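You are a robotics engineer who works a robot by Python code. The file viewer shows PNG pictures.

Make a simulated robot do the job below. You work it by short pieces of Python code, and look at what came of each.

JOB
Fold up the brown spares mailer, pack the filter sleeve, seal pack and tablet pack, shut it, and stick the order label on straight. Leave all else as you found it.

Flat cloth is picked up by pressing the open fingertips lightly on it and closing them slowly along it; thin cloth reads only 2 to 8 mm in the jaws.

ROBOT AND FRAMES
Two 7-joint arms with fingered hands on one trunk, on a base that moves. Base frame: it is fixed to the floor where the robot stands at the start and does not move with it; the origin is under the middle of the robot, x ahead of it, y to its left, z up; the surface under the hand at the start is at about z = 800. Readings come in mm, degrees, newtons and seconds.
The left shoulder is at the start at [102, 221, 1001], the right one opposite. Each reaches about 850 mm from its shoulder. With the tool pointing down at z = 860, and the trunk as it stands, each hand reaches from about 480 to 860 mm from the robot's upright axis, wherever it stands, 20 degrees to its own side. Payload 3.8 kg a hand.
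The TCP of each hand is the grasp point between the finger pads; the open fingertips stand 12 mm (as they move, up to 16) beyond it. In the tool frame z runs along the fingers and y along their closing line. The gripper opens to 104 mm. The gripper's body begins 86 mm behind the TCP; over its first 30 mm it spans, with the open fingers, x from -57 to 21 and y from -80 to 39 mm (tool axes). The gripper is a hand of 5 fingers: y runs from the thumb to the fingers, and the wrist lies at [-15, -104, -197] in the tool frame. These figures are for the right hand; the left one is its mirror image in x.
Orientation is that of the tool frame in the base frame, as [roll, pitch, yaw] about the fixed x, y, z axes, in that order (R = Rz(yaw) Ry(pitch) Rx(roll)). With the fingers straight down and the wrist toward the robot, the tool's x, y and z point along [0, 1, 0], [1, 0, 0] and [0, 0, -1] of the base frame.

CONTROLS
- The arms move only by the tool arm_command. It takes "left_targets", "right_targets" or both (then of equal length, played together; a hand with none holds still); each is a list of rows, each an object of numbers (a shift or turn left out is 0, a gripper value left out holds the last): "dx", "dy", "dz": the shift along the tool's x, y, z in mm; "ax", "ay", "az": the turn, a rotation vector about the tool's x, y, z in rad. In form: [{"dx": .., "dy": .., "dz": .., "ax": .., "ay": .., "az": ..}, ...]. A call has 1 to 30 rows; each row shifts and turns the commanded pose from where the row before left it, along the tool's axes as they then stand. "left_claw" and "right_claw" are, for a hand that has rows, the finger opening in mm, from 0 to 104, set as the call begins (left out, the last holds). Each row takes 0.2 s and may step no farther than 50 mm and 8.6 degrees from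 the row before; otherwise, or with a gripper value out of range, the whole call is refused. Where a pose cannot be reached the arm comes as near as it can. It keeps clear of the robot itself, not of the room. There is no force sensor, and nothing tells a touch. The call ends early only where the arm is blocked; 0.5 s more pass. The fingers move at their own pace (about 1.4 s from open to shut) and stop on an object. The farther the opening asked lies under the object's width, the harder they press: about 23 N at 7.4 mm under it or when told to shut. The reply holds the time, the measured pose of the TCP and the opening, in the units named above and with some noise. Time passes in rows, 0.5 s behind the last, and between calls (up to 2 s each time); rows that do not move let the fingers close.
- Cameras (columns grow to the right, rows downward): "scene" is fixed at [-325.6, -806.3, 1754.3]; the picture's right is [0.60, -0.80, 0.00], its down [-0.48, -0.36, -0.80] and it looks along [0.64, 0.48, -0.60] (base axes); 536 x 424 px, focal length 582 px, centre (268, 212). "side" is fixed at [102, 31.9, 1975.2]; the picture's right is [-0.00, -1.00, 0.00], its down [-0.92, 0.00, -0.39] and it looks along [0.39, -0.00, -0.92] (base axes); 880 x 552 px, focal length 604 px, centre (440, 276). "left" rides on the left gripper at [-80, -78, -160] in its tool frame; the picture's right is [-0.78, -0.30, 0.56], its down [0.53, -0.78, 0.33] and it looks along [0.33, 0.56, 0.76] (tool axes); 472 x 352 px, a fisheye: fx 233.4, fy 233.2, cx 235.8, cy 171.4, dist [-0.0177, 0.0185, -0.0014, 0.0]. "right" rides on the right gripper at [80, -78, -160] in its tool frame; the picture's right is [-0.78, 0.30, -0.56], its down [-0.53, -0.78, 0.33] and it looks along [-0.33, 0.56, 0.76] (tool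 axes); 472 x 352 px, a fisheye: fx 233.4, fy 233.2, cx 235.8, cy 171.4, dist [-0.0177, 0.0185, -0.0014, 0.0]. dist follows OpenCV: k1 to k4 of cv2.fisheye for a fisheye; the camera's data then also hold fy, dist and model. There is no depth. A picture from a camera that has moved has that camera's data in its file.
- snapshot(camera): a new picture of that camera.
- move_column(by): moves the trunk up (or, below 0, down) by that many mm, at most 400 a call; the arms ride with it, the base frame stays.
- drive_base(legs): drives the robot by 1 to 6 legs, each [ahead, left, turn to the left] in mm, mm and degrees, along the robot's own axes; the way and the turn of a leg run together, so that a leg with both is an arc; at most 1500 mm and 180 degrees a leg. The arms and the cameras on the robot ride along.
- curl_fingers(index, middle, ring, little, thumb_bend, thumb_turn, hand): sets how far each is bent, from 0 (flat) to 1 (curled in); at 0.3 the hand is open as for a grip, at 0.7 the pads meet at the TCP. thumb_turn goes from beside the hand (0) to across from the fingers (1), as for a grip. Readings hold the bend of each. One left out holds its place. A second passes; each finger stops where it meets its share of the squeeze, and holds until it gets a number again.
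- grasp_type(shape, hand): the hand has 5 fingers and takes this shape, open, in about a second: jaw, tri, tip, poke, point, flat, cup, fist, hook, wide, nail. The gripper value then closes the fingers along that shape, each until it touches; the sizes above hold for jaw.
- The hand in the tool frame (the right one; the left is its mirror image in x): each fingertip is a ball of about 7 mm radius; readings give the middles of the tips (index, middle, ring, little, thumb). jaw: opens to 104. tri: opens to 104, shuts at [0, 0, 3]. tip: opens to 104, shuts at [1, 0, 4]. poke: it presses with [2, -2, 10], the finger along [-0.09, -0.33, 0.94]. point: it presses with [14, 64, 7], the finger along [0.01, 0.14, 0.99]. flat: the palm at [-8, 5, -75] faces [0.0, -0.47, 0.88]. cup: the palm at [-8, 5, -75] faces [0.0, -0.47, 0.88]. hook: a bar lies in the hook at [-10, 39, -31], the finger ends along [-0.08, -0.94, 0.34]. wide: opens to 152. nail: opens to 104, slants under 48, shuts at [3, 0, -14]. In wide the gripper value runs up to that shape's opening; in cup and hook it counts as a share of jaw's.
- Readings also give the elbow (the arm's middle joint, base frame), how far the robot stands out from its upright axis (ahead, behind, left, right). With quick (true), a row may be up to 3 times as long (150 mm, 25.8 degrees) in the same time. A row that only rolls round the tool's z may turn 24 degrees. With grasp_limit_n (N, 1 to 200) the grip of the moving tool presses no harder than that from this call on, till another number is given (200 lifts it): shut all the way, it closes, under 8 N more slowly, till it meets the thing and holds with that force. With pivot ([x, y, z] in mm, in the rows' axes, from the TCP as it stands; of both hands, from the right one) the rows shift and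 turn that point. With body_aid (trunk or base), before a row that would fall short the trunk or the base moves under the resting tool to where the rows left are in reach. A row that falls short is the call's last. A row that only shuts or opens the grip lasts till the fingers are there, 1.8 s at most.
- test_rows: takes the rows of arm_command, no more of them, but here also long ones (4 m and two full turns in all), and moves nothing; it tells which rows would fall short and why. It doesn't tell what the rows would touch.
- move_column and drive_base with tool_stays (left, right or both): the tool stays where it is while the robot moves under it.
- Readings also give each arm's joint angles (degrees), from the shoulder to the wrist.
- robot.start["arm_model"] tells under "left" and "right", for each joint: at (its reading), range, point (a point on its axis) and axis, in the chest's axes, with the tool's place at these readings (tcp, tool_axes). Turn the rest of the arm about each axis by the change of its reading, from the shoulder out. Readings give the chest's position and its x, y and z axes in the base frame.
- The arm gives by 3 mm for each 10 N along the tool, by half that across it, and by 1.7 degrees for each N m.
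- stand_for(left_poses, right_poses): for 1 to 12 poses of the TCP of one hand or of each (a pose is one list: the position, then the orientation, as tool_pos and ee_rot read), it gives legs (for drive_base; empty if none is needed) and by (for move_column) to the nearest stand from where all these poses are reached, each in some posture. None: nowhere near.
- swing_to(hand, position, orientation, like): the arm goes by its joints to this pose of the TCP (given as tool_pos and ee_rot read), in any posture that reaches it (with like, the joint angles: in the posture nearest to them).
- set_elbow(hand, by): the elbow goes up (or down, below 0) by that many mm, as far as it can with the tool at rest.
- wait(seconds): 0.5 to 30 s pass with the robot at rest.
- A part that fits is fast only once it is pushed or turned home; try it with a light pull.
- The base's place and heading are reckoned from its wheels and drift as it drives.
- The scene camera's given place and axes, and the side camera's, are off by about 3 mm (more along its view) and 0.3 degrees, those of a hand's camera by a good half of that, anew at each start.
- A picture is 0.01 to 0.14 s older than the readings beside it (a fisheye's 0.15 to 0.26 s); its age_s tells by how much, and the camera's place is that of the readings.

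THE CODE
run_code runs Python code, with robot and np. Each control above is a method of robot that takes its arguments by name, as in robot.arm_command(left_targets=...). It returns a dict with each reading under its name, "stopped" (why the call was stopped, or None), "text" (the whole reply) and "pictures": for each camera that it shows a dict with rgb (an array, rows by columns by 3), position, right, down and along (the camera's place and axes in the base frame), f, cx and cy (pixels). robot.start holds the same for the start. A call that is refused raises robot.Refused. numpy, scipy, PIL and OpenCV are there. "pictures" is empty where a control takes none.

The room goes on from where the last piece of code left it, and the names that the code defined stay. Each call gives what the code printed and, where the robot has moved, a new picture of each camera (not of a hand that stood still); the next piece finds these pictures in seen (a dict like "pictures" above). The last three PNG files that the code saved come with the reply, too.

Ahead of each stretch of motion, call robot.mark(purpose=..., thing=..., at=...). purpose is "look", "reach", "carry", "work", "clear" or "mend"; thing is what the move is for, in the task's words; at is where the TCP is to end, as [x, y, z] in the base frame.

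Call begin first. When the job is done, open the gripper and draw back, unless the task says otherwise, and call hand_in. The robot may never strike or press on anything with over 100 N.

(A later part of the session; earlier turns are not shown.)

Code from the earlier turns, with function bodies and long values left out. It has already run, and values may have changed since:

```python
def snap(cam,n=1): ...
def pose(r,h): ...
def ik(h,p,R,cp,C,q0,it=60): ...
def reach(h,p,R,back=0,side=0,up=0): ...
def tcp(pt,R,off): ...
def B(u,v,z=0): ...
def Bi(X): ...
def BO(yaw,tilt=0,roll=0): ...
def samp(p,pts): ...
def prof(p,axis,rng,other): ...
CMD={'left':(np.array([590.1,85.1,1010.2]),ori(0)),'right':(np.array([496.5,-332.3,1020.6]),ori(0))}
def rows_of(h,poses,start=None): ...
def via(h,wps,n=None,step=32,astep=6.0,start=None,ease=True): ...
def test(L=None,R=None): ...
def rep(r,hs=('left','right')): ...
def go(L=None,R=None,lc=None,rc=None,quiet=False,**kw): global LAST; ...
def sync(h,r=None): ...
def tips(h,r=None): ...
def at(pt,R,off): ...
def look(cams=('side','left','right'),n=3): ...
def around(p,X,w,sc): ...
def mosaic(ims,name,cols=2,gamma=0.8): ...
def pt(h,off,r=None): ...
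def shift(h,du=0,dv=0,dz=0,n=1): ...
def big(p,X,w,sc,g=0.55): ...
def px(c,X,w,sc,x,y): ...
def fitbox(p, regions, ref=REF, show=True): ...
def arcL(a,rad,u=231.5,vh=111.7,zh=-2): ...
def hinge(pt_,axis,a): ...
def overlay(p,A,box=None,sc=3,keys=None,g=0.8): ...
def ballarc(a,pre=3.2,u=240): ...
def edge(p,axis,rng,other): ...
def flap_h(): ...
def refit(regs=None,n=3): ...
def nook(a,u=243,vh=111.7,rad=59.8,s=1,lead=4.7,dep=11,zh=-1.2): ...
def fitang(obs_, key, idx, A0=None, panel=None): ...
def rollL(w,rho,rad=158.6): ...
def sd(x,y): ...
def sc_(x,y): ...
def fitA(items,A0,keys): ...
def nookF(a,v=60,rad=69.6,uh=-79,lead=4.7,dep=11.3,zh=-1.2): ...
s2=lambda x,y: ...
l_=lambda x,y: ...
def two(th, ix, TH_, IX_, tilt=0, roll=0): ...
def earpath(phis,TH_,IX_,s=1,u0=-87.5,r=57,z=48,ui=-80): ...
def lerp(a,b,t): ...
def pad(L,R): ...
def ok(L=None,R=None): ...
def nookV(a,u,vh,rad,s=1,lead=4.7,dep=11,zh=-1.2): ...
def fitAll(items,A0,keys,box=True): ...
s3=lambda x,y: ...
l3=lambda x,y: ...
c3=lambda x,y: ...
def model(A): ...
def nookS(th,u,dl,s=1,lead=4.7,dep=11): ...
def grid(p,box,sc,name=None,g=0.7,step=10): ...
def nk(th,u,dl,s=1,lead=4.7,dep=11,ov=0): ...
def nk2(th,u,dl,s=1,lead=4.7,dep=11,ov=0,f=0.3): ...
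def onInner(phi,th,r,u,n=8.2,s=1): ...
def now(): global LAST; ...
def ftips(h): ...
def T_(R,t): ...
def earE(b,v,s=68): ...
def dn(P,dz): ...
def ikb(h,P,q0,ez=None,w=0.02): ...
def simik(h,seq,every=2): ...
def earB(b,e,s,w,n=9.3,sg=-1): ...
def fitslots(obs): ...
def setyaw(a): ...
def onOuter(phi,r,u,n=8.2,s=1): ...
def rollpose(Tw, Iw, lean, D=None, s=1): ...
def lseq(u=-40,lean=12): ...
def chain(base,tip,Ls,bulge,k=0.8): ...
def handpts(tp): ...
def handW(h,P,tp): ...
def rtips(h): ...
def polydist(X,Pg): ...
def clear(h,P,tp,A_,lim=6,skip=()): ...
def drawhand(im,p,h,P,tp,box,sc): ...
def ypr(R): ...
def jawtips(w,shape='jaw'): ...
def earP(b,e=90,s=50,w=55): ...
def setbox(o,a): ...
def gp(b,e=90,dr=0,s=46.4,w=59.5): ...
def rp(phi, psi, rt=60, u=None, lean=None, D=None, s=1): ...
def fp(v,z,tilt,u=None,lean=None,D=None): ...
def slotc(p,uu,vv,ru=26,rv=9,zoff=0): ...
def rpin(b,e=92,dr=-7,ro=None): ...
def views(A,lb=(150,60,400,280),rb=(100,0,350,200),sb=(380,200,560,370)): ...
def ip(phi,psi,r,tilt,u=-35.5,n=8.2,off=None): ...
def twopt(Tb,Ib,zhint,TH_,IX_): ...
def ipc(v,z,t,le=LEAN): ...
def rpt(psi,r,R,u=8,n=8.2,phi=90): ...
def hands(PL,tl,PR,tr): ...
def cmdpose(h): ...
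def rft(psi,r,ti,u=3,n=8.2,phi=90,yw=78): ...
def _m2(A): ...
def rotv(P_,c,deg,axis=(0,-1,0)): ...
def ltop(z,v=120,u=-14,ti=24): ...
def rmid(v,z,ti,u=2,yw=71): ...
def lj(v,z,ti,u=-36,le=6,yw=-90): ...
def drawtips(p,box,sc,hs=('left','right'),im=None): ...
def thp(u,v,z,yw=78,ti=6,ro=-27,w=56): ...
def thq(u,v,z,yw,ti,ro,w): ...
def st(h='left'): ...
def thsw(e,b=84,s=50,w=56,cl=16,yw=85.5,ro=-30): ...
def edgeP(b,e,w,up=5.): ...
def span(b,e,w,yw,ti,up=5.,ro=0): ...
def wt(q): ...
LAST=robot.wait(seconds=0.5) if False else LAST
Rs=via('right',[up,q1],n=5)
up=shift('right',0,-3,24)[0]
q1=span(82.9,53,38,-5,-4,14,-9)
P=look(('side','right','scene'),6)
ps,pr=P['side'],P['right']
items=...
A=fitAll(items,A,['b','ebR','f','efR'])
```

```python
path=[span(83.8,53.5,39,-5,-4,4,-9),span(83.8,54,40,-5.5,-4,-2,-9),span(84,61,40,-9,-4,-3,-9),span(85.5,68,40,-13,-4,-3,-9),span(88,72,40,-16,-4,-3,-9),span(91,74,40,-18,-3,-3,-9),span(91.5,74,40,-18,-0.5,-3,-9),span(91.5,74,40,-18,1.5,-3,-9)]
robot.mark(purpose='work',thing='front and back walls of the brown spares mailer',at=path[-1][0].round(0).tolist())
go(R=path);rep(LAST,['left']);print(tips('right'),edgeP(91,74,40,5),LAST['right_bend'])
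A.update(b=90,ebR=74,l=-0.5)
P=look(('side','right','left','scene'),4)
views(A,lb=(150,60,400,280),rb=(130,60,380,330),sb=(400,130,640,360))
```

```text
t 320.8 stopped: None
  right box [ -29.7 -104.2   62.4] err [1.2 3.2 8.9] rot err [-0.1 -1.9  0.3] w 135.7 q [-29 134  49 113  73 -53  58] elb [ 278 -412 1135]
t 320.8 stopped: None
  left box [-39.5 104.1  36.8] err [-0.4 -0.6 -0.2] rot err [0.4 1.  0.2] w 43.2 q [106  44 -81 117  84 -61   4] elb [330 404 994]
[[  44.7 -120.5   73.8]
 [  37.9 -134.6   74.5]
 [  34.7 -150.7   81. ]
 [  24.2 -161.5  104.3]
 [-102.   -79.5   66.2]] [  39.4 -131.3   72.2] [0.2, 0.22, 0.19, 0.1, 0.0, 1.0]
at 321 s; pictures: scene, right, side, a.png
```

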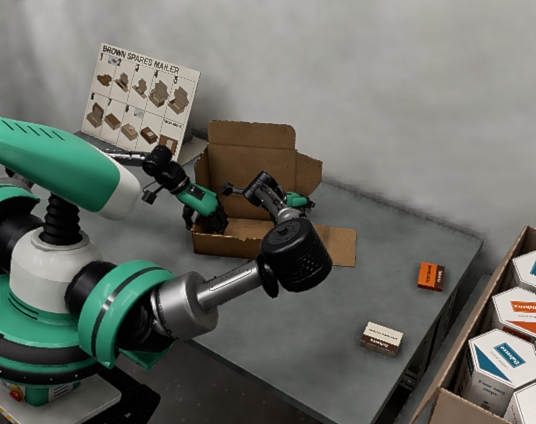

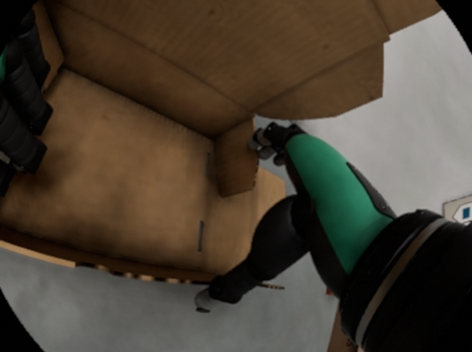

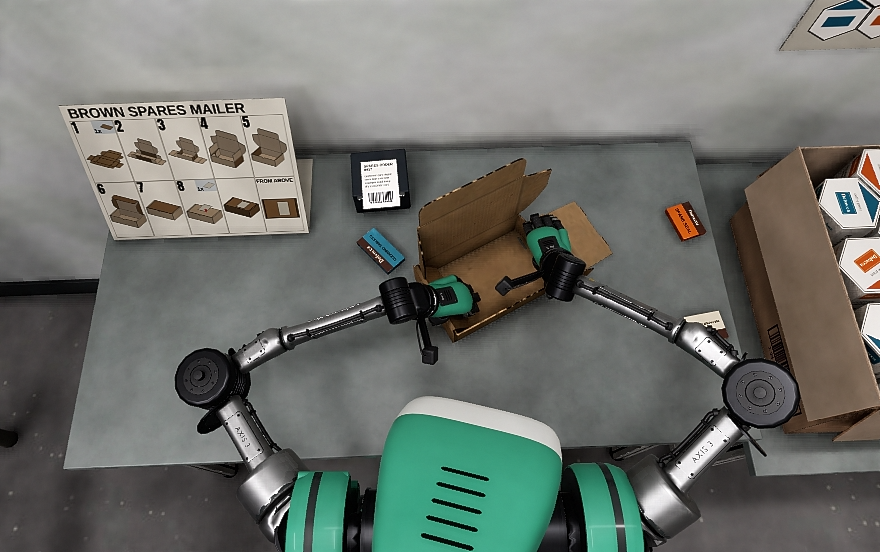

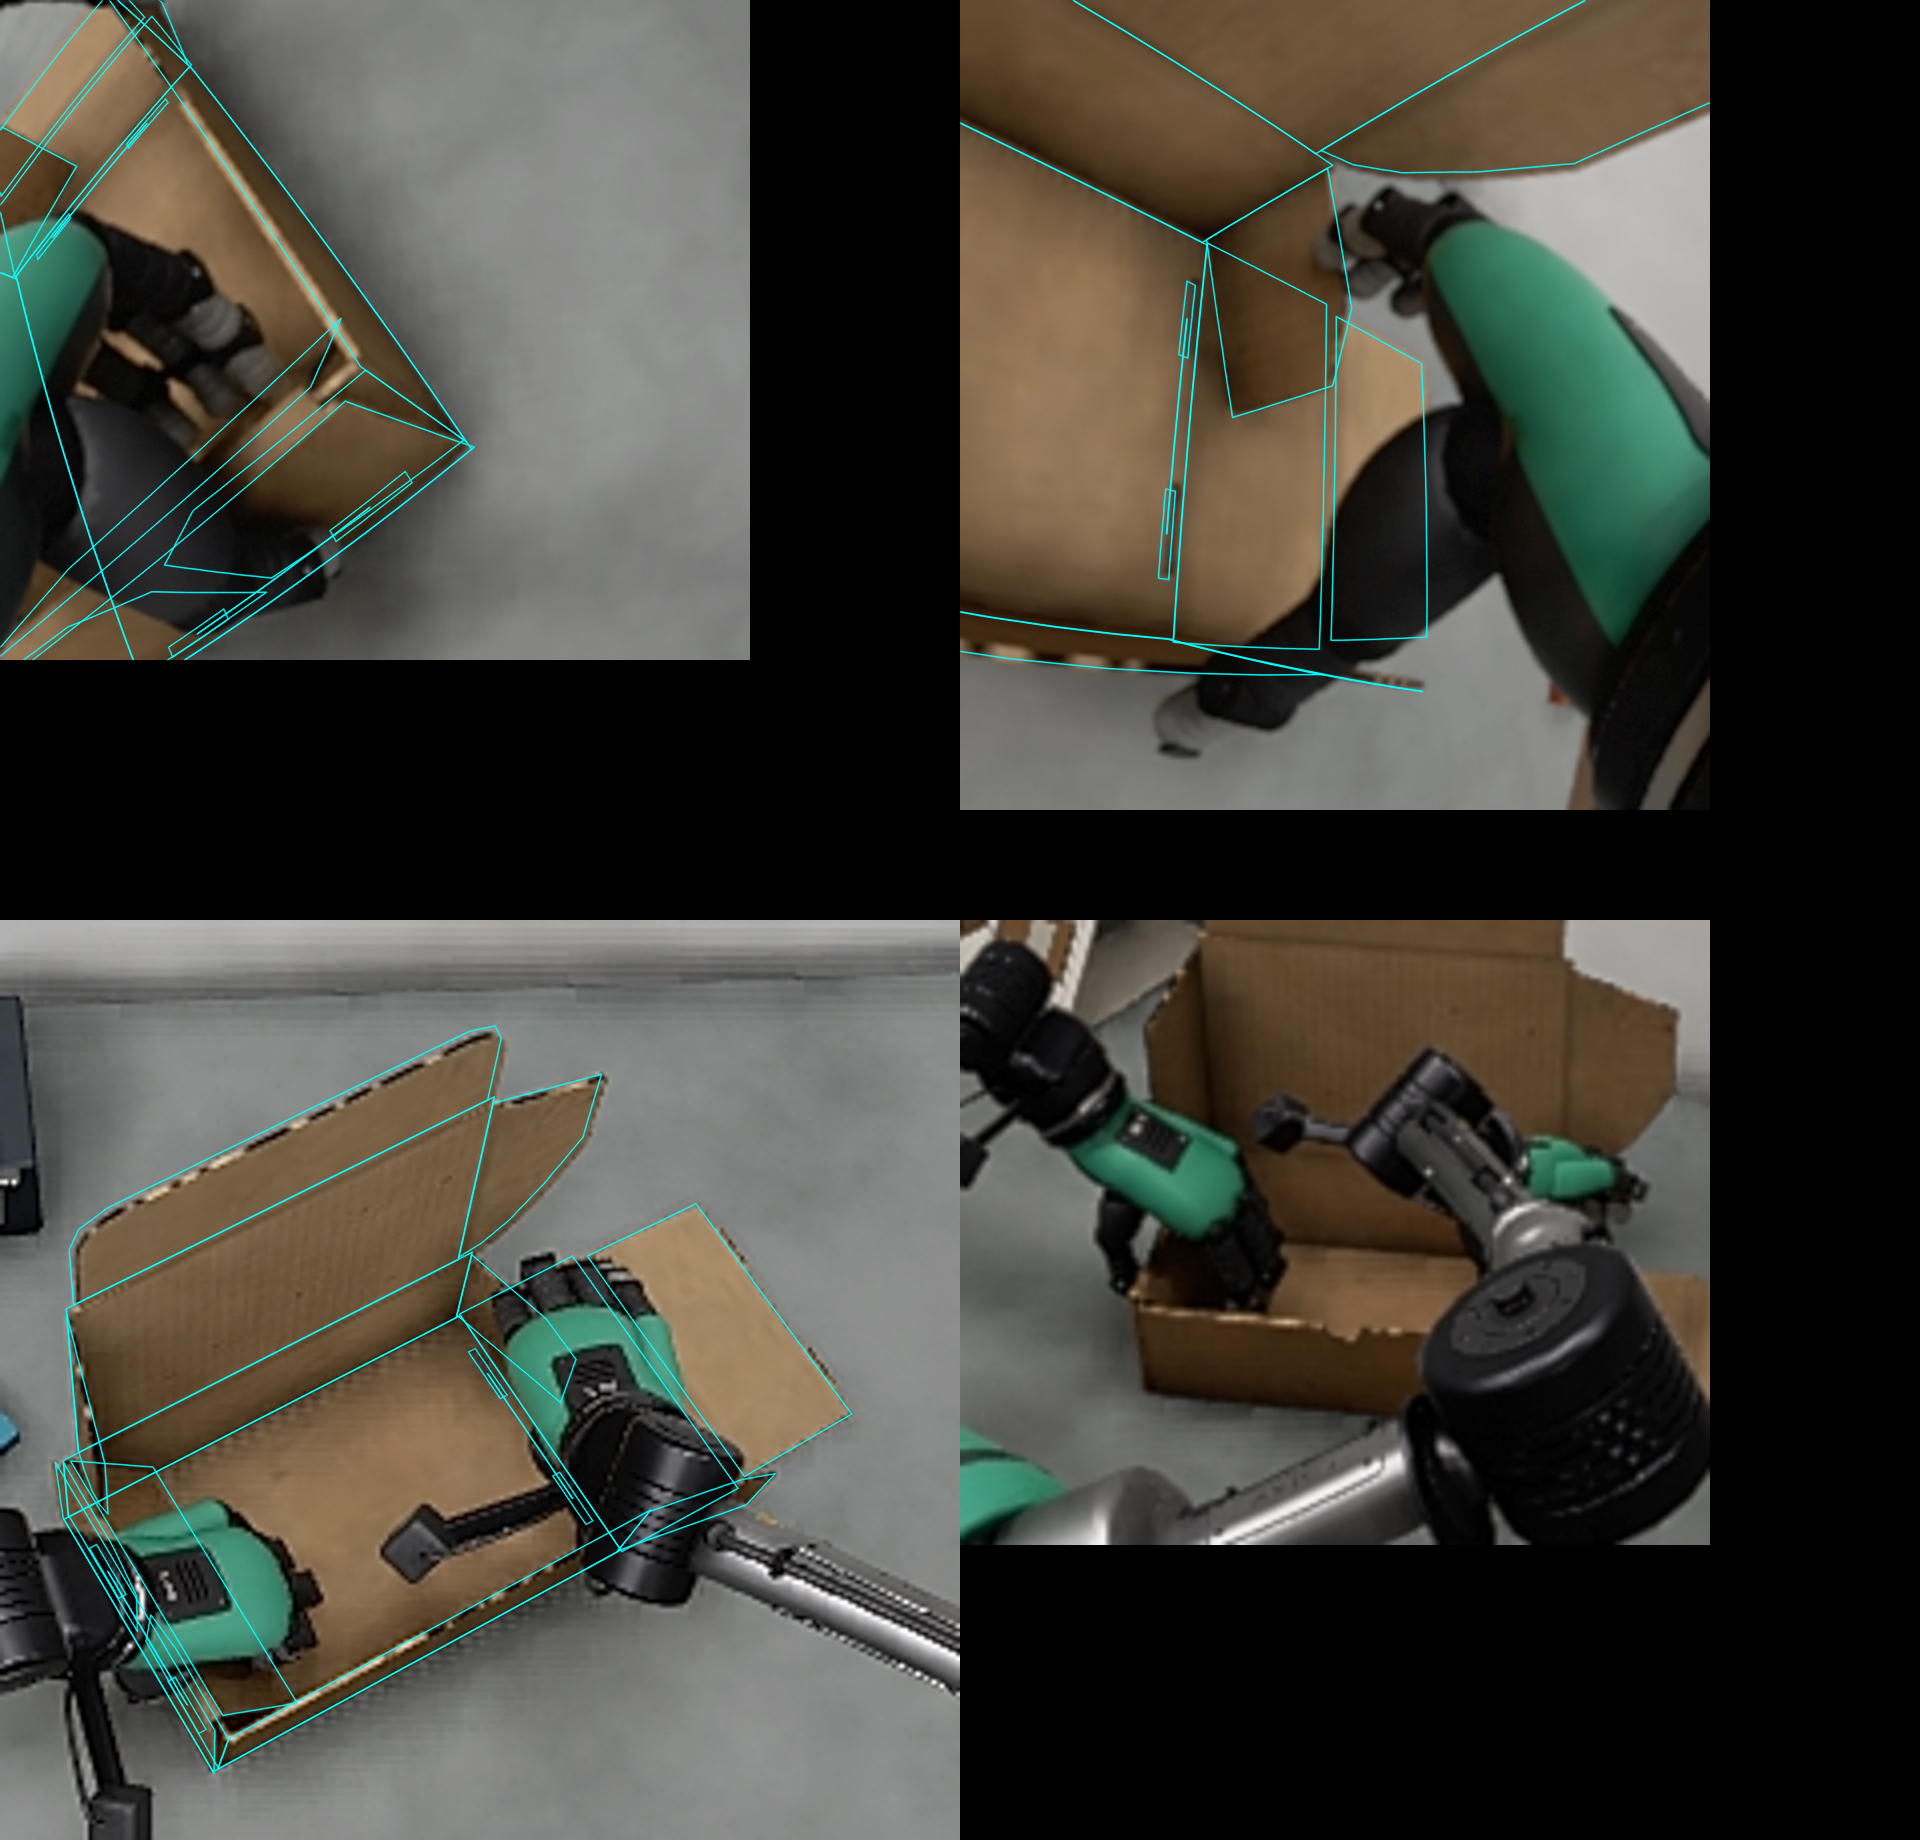

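```python
go(R=shift('right',3,-1,1.5,2),rc=122);rep(LAST,['left']);print(tips('right'),rtips('right'),LAST['right_bend'])
A.update(f=89)
P=look(('side','right','left','scene'),4)
views(A,lb=(200,130,330,250),rb=(130,60,380,330),sb=(400,130,640,360))
```

```text
t 321.7 stopped: None
  right box [ -26.2 -104.2   63.4] err [1.1 4.3 8.4] rot err [-0.1 -1.9  0.4] w 128.7 q [-29 135  50 112  73 -53  58] elb [ 280 -412 1136]
t 321.7 stopped: None
  left box [-39.6 104.4  37.1] err [-0.7 -0.4  0.1] rot err [0.4 1.  0.2] w 42.9 q [106  44 -81 117  84 -61   4] elb [330 404 994]
[[  45.7 -120.3   73.6]
 [  38.  -136.3   73. ]
 [  28.8 -149.3   74.6]
 [  20.  -158.7   97.8]
 [ -93.9  -82.    64.5]] [[  5.3  73.9  -6.9]
 [-12.   71.4  -3.5]
 [-27.2  66.6  -2.9]
 [-42.6  62.4 -24.1]
 [ -0.1 -71.   -5.3]] [0.21, 0.23, 0.26, 0.23, 0.0, 1.0]
at 322 s; pictures: scene, right, side, a.png
```

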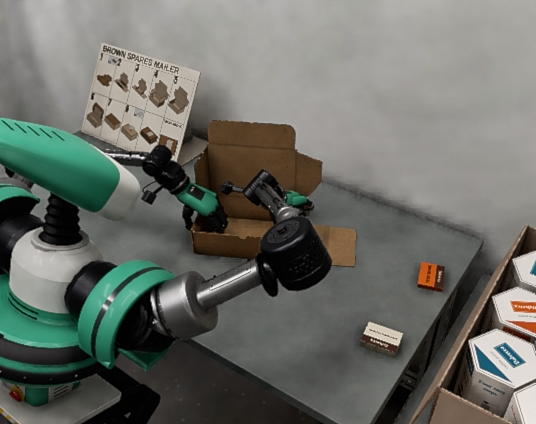

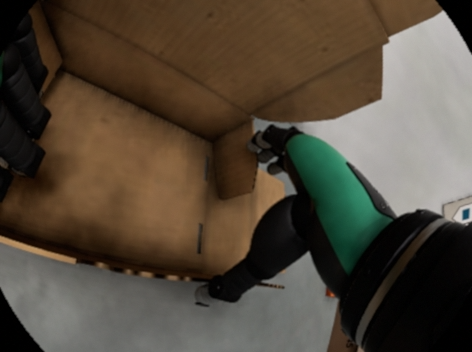

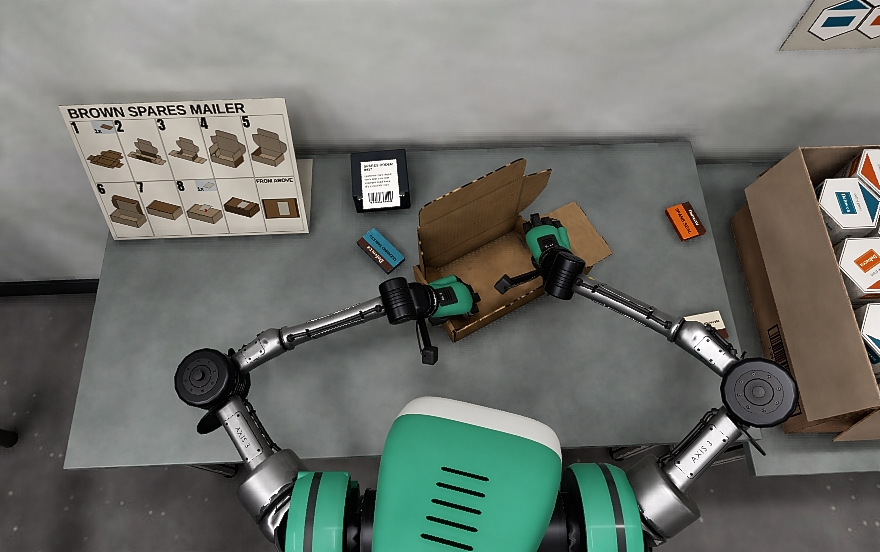

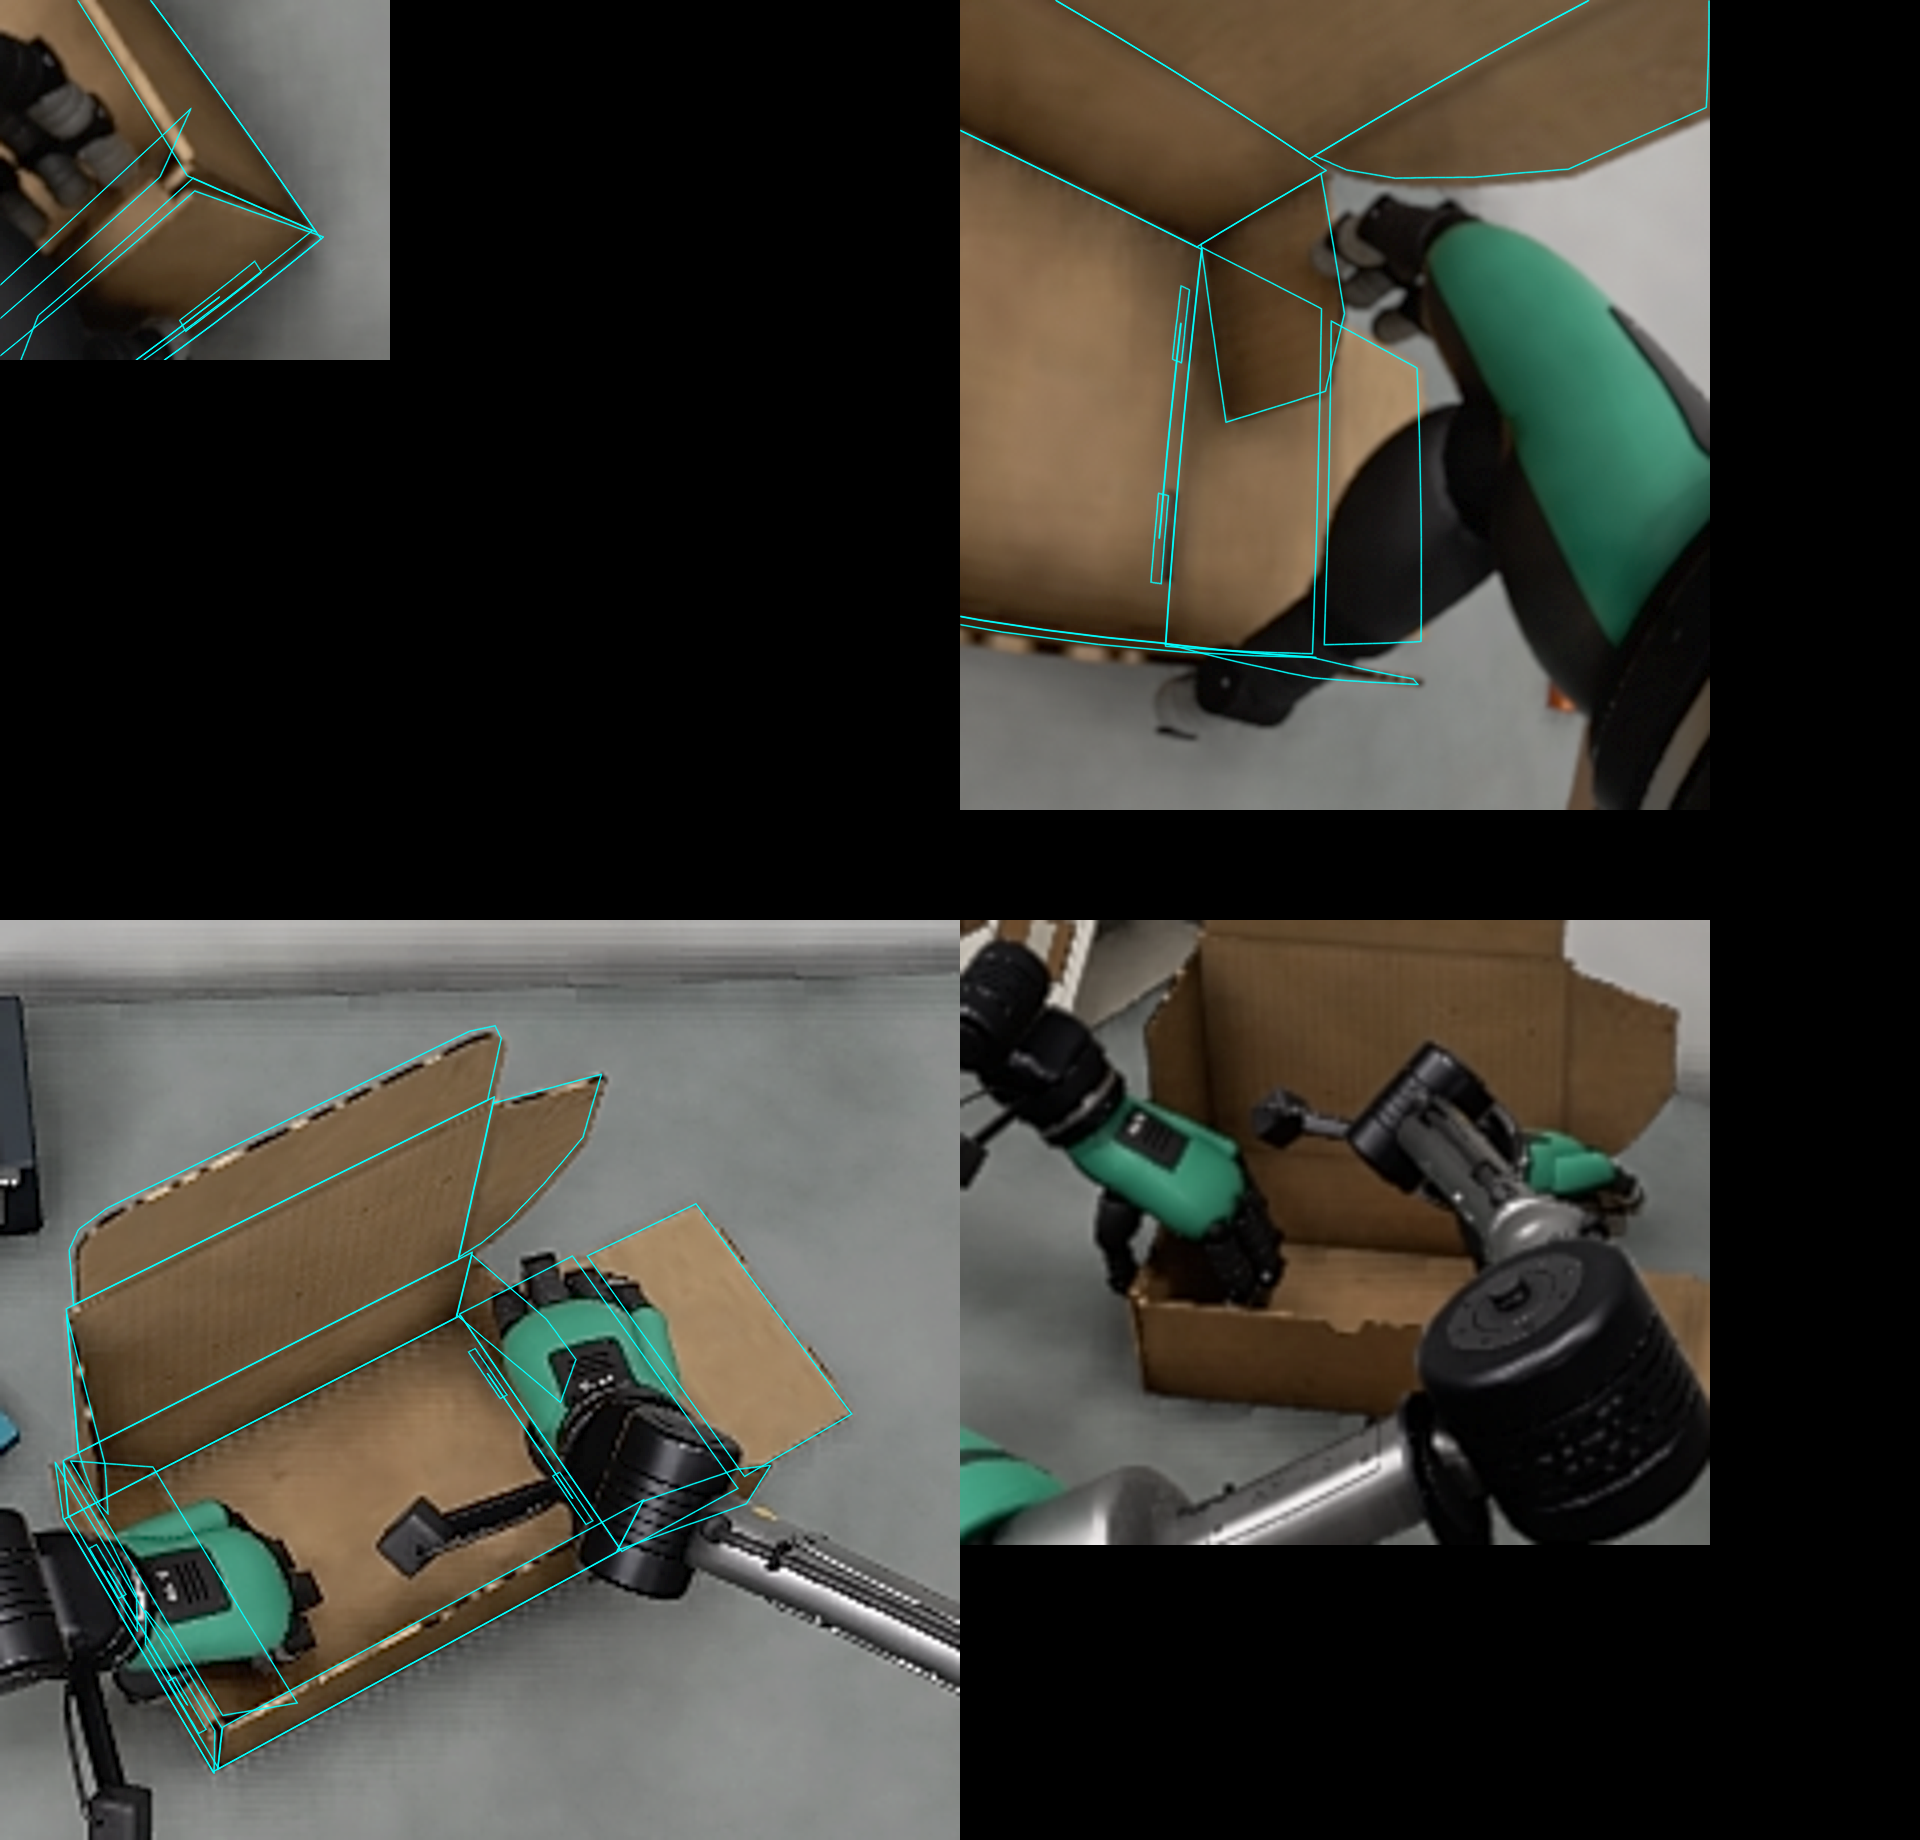

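```python
robot.mark(purpose='work',thing='left inner wall of the brown spares mailer',at=lj(120.3,16,-3,u=-36)[0].round(0).tolist())
go(L=via('left',[lj(109,28,0,u=-38,yw=-94)],n=2,ease=False),lc=34);st()
e=pose(LAST,'left')[0]-CMD['left'][0]
if abs(e[2])<7.5:
    go(L=via('left',[lj(114,23,0,u=-37,yw=-91)],n=2,ease=False),lc=22);st()
rep(LAST,['right'])
A.update(iL=163,sL=89.5)
P=look(('side','right','left','scene'),4)
views(A,lb=(150,60,400,280),rb=(0,30,250,280),sb=(400,230,560,360))
```

```text
t 322.9 stopped: None
  left box [-38.  109.7  32.3] err [-0.   0.7  1.3] rot err [0.6 1.3 0.4] w 33.8 q [106  45 -82 119  80 -61  10] elb [326 404 995]
left idx [-45.3  86.6  27.2] mid [-28.   84.7  29.8] ring [-11.1  87.9  34.3] th [-36.4 130.6  30.9] bend [0.58, 0.58, 0.6, 0.6, 0.58, 1.0]
t 324.0 stopped: None
  left box [-37.1 115.9  27.6] err [-0.8  1.7  1.6] rot err [0.2 1.  0.1] w 23.7 q [105  46 -82 121  77 -61  14] elb [323 414 994]
left idx [-43.5 101.   23.9] mid [-26.1 100.   27. ] ring [ -9.2 100.4  30.2] th [-37.5 126.9  27. ] bend [0.65, 0.64, 0.64, 0.64, 0.62, 1.0]
t 324.0 stopped: None
  right box [ -26.9 -104.1   63.2] err [0.4 4.1 8.2] rot err [-0.  -2.   0.8] w 121.6 q [-29 135  50 112  73 -53  58] elb [ 277 -414 1137]
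at 324 s; pictures: scene, right, left, side, a.png
```

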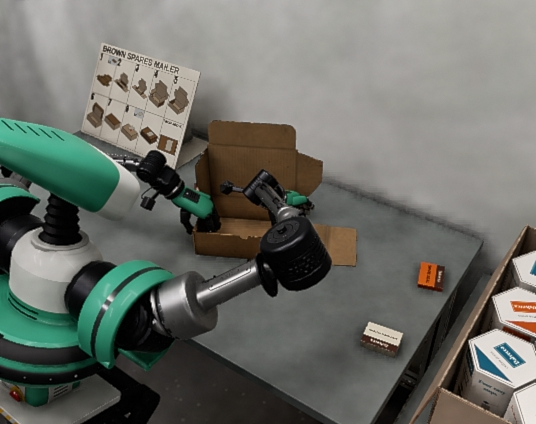

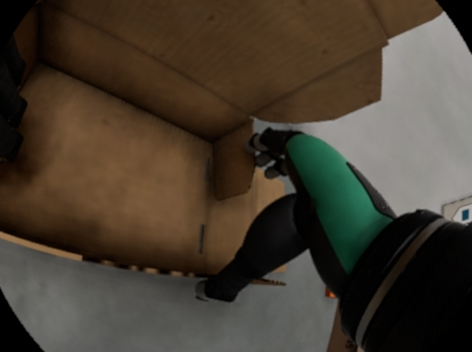

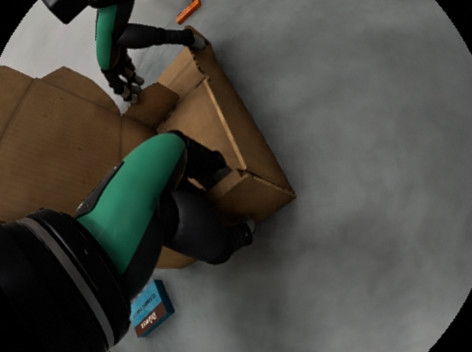

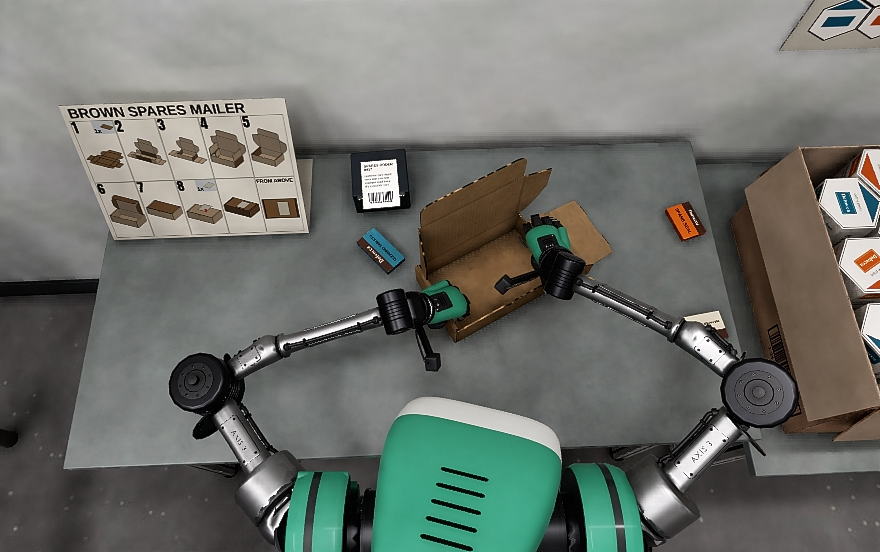

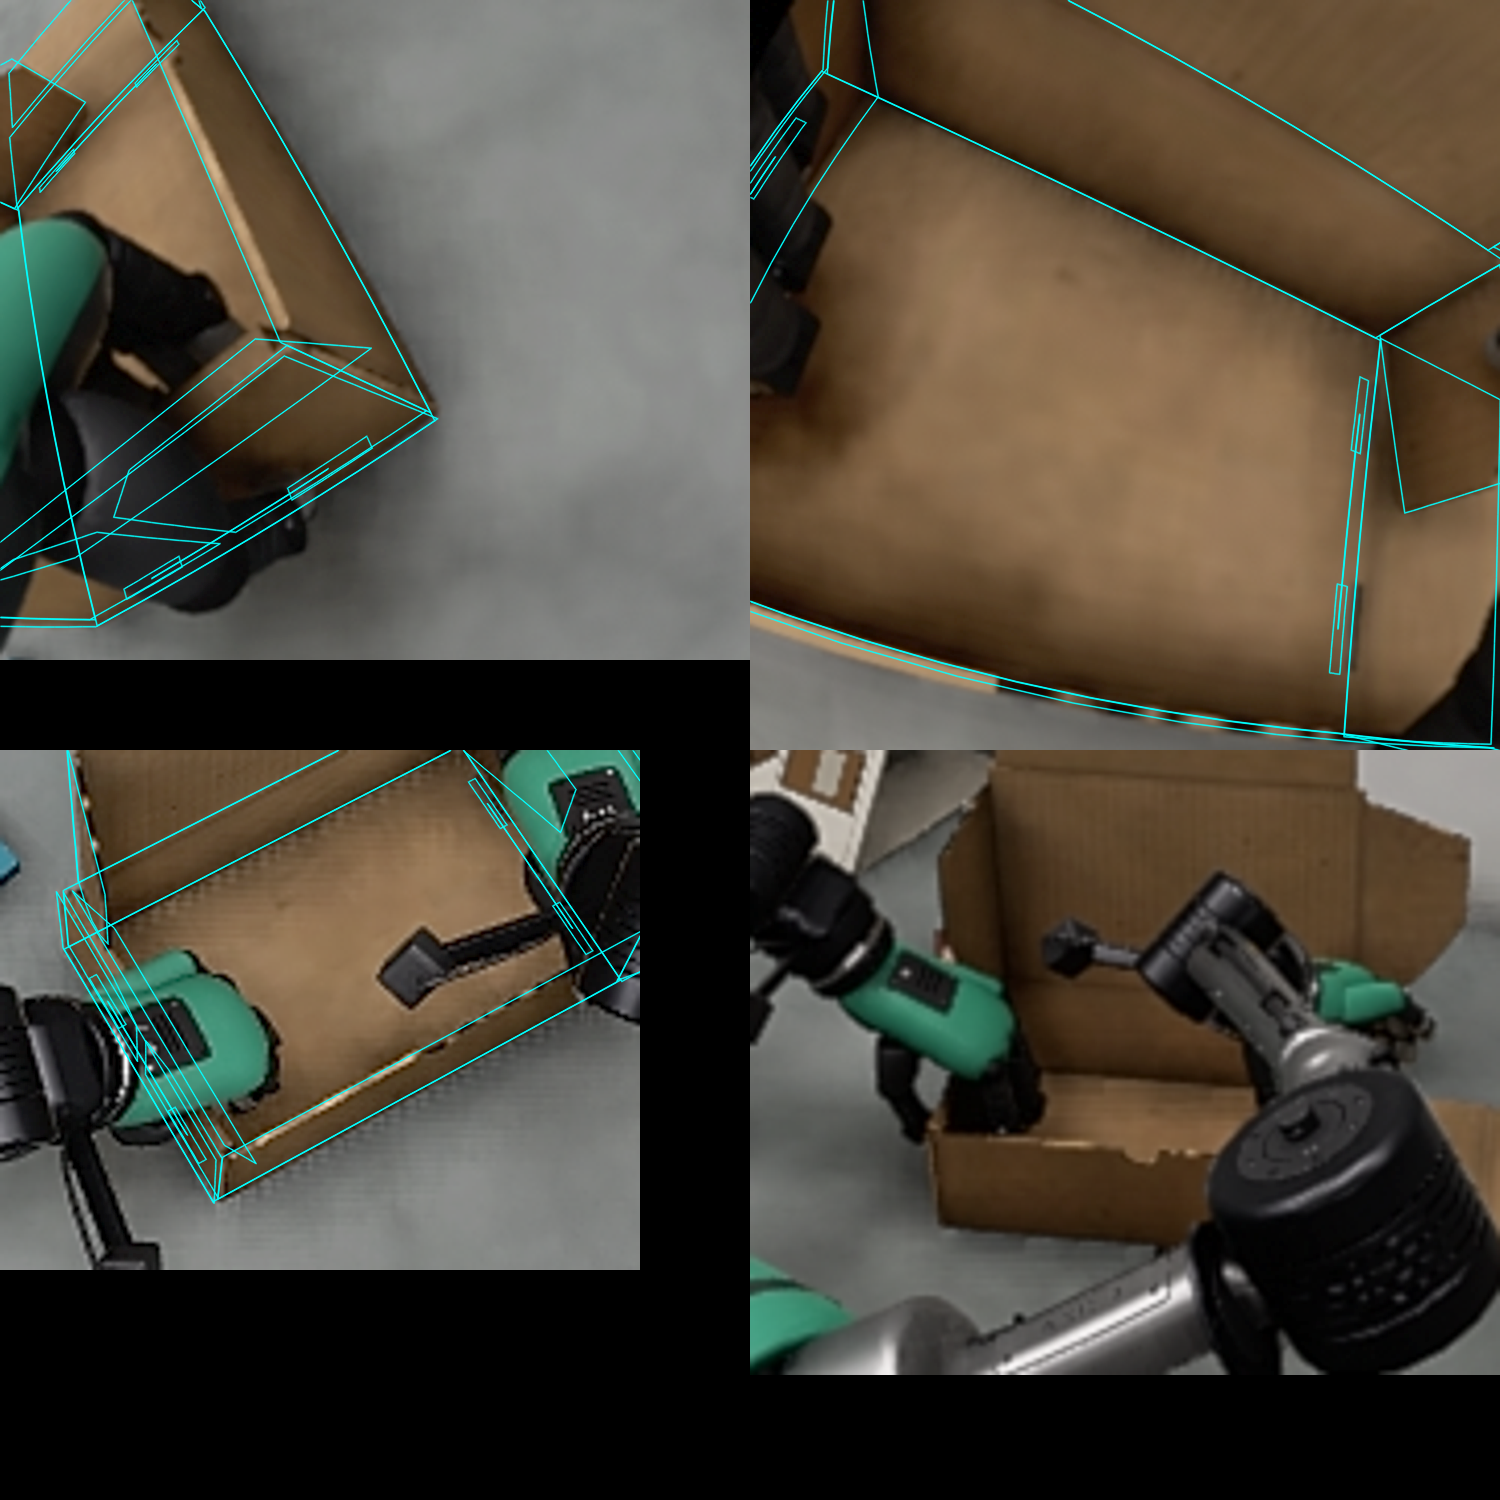

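```python
r=go(L=via('left',[lj(116.5,19,0,u=-36.5,yw=-90)],n=3,ease=False),lc=0);st();rep(LAST,['right']);print(r['text'][:300]);print([k for k in r.keys()])
A.update(iL=179,sL=90)
P=look(('side','right','left','scene'),5)
mosaic([grid(P['left'],(190,120,320,240),7,g=0.65),grid(P['right'],(0,0,130,170),5.5,g=0.55),grid(P['side'],(405,250,505,350),9,g=0.65),grid(P['scene'],(170,180,270,270),9,g=0.65)],'a.png',gamma=1)
```

```text
t 325.2 stopped: None
  left box [-37.5 116.8  26.4] err [-0.8 -0.1  4.4] rot err [ 0.1  0.9 -0.1] w 13.5 q [105  47 -82 121  76 -62  15] elb [323 413 992]
left idx [-44.  105.2  21.9] mid [-25.8 105.   25.5] ring [ -9.9 104.7  29.9] th [-38.7 124.7  25.8] bend [0.68, 0.67, 0.67, 0.68, 0.67, 1.0]
t 325.2 stopped: None
  right box [ -28.7 -104.9   57.1] err [-0.7  2.5  2.1] rot err [-0.4 -0.3  0.4] w 124.6 q [-30 135  49 111  75 -53  56] elb [ 280 -410 1136]
t: 325.2
left_tool_pos: [490.0, 19.6, 826.4]
left_ee_rot: [-179.5, -5.3, 29.1]
left_width: 13.5
left_shape: jaw
left_bend: [0.68, 0.67, 0.67, 0.68, 0.67, 1.0]
left_fingertips: [[-6.8, 11.6, 3.8], [11.6, 11.8, 1.9], [27.9, 12.0, -1.0], [43.5, 12.9, -12.1], [-1.2, -7.9, 0.6]]
left_joint angles: [105.2
['stopped', 'text', 't', 'left_tool_pos', 'left_ee_rot', 'left_width', 'left_shape', 'left_bend', 'left_fingertips', 'left_joint angles', 'left_elbow', 'right_tool_pos', 'right_ee_rot', 'right_width', 'right_shape', 'right_bend', 'right_fingertips', 'right_joint angles', 'right_elbow', "left joints allow a turn about the tool's z of", 'trunk travel left (down, up)', 'robot x, y, heading', 'stands out', 'chest position', 'chest axes', 'pictures']
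at 325 s; pictures: scene, right, left, side, a.png
```

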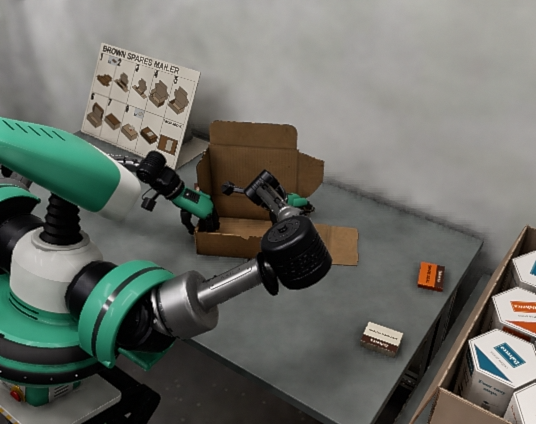

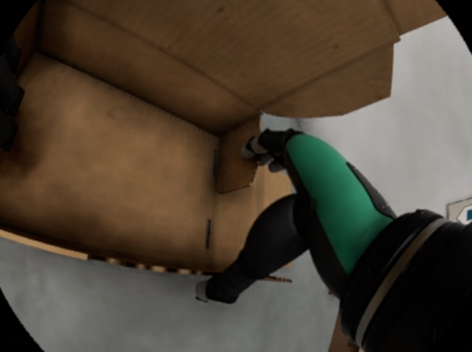

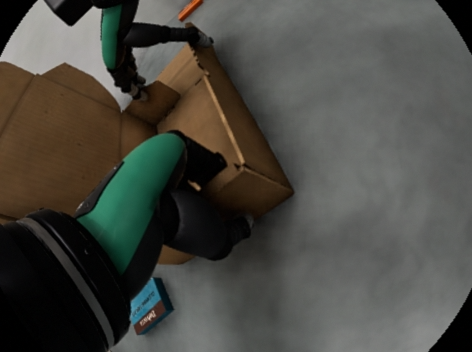

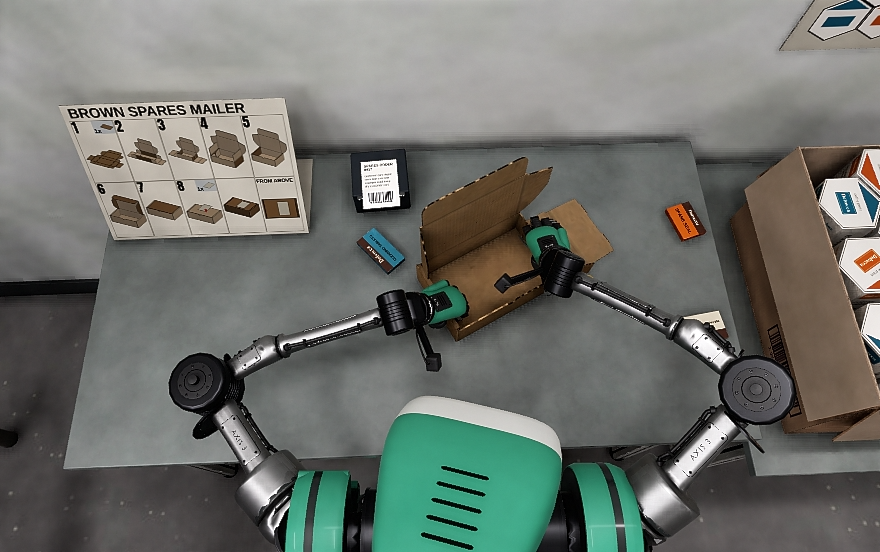

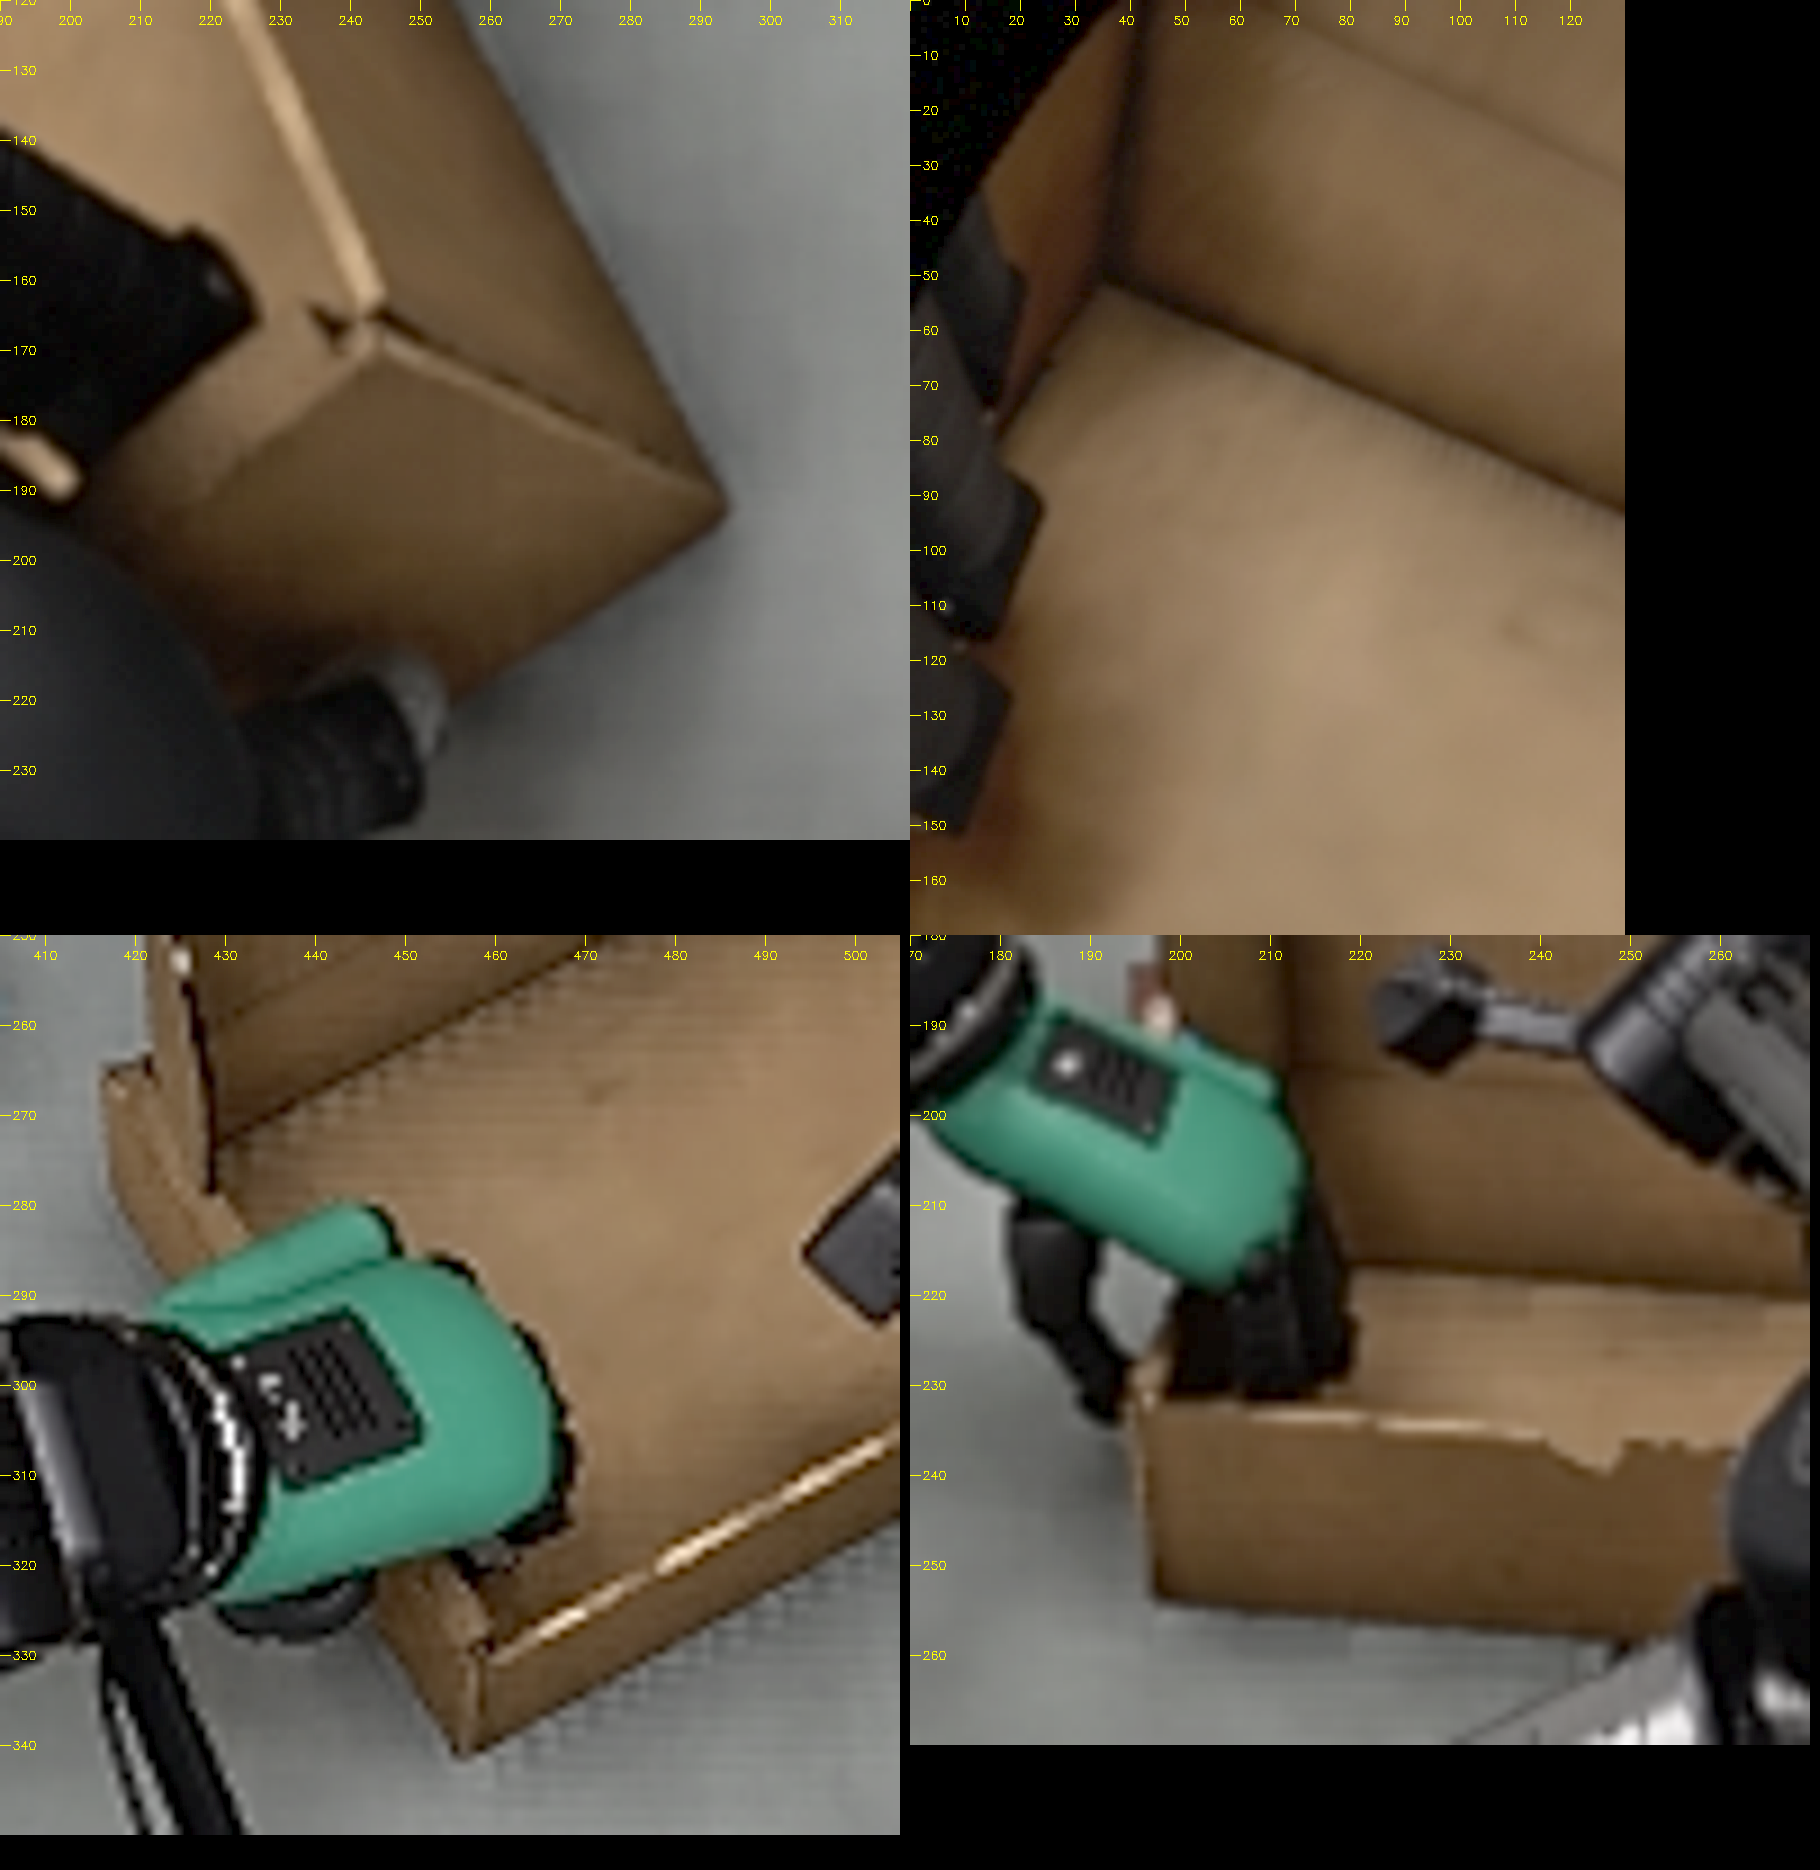

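```python
go(L=shift('left',0,0,-5,2));st()
pb=snap('right',4)
go(L=shift('left',0,-3,8,2),lc=24);st()
LAST=robot.wait(seconds=0.5);st()
P=look(('side','right','left','scene'),5)
mosaic([grid(P['left'],(190,120,320,240),7,g=0.65),grid(P['right'],(0,0,130,170),5.5,g=0.55),grid(P['side'],(405,250,505,350),9,g=0.65),grid(pb,(0,0,130,170),5.5,g=0.55)],'a.png',gamma=1)
```

```text
t 326.0 stopped: None
  left box [-38.  115.5  25.8] err [-0.6 -1.4  8.8] rot err [0.2 0.5 0.1] w 12.4 q [105  46 -82 121  76 -61  15] elb [323 415 993]
left idx [-44.4 104.   21.3] mid [-26.2 103.8  25. ] ring [-10.3 103.6  29.4] th [-39.2 123.4  24.2] bend [0.68, 0.68, 0.67, 0.68, 0.66, 1.0]
t 327.6 stopped: None
  left box [-38.2 114.2  26.8] err [-1.5 -0.1  1.8] rot err [0.5 1.2 0.2] w 21.7 q [105  46 -82 121  76 -62  15] elb [326 409 991]
left idx [-44.7  96.2  21.2] mid [-26.9  96.1  23.4] ring [-10.3  94.2  28.8] th [-37.5 132.2  23.5] bend [0.61, 0.61, 0.61, 0.61, 0.62, 1.0]
left idx [-44.3  96.1  22. ] mid [-26.9  96.1  23.2] ring [-10.3  94.3  28.5] th [-37.9 132.8  24.2] bend [0.61, 0.61, 0.61, 0.61, 0.61, 1.0]
at 328 s; pictures: scene, left, side, a.png
```

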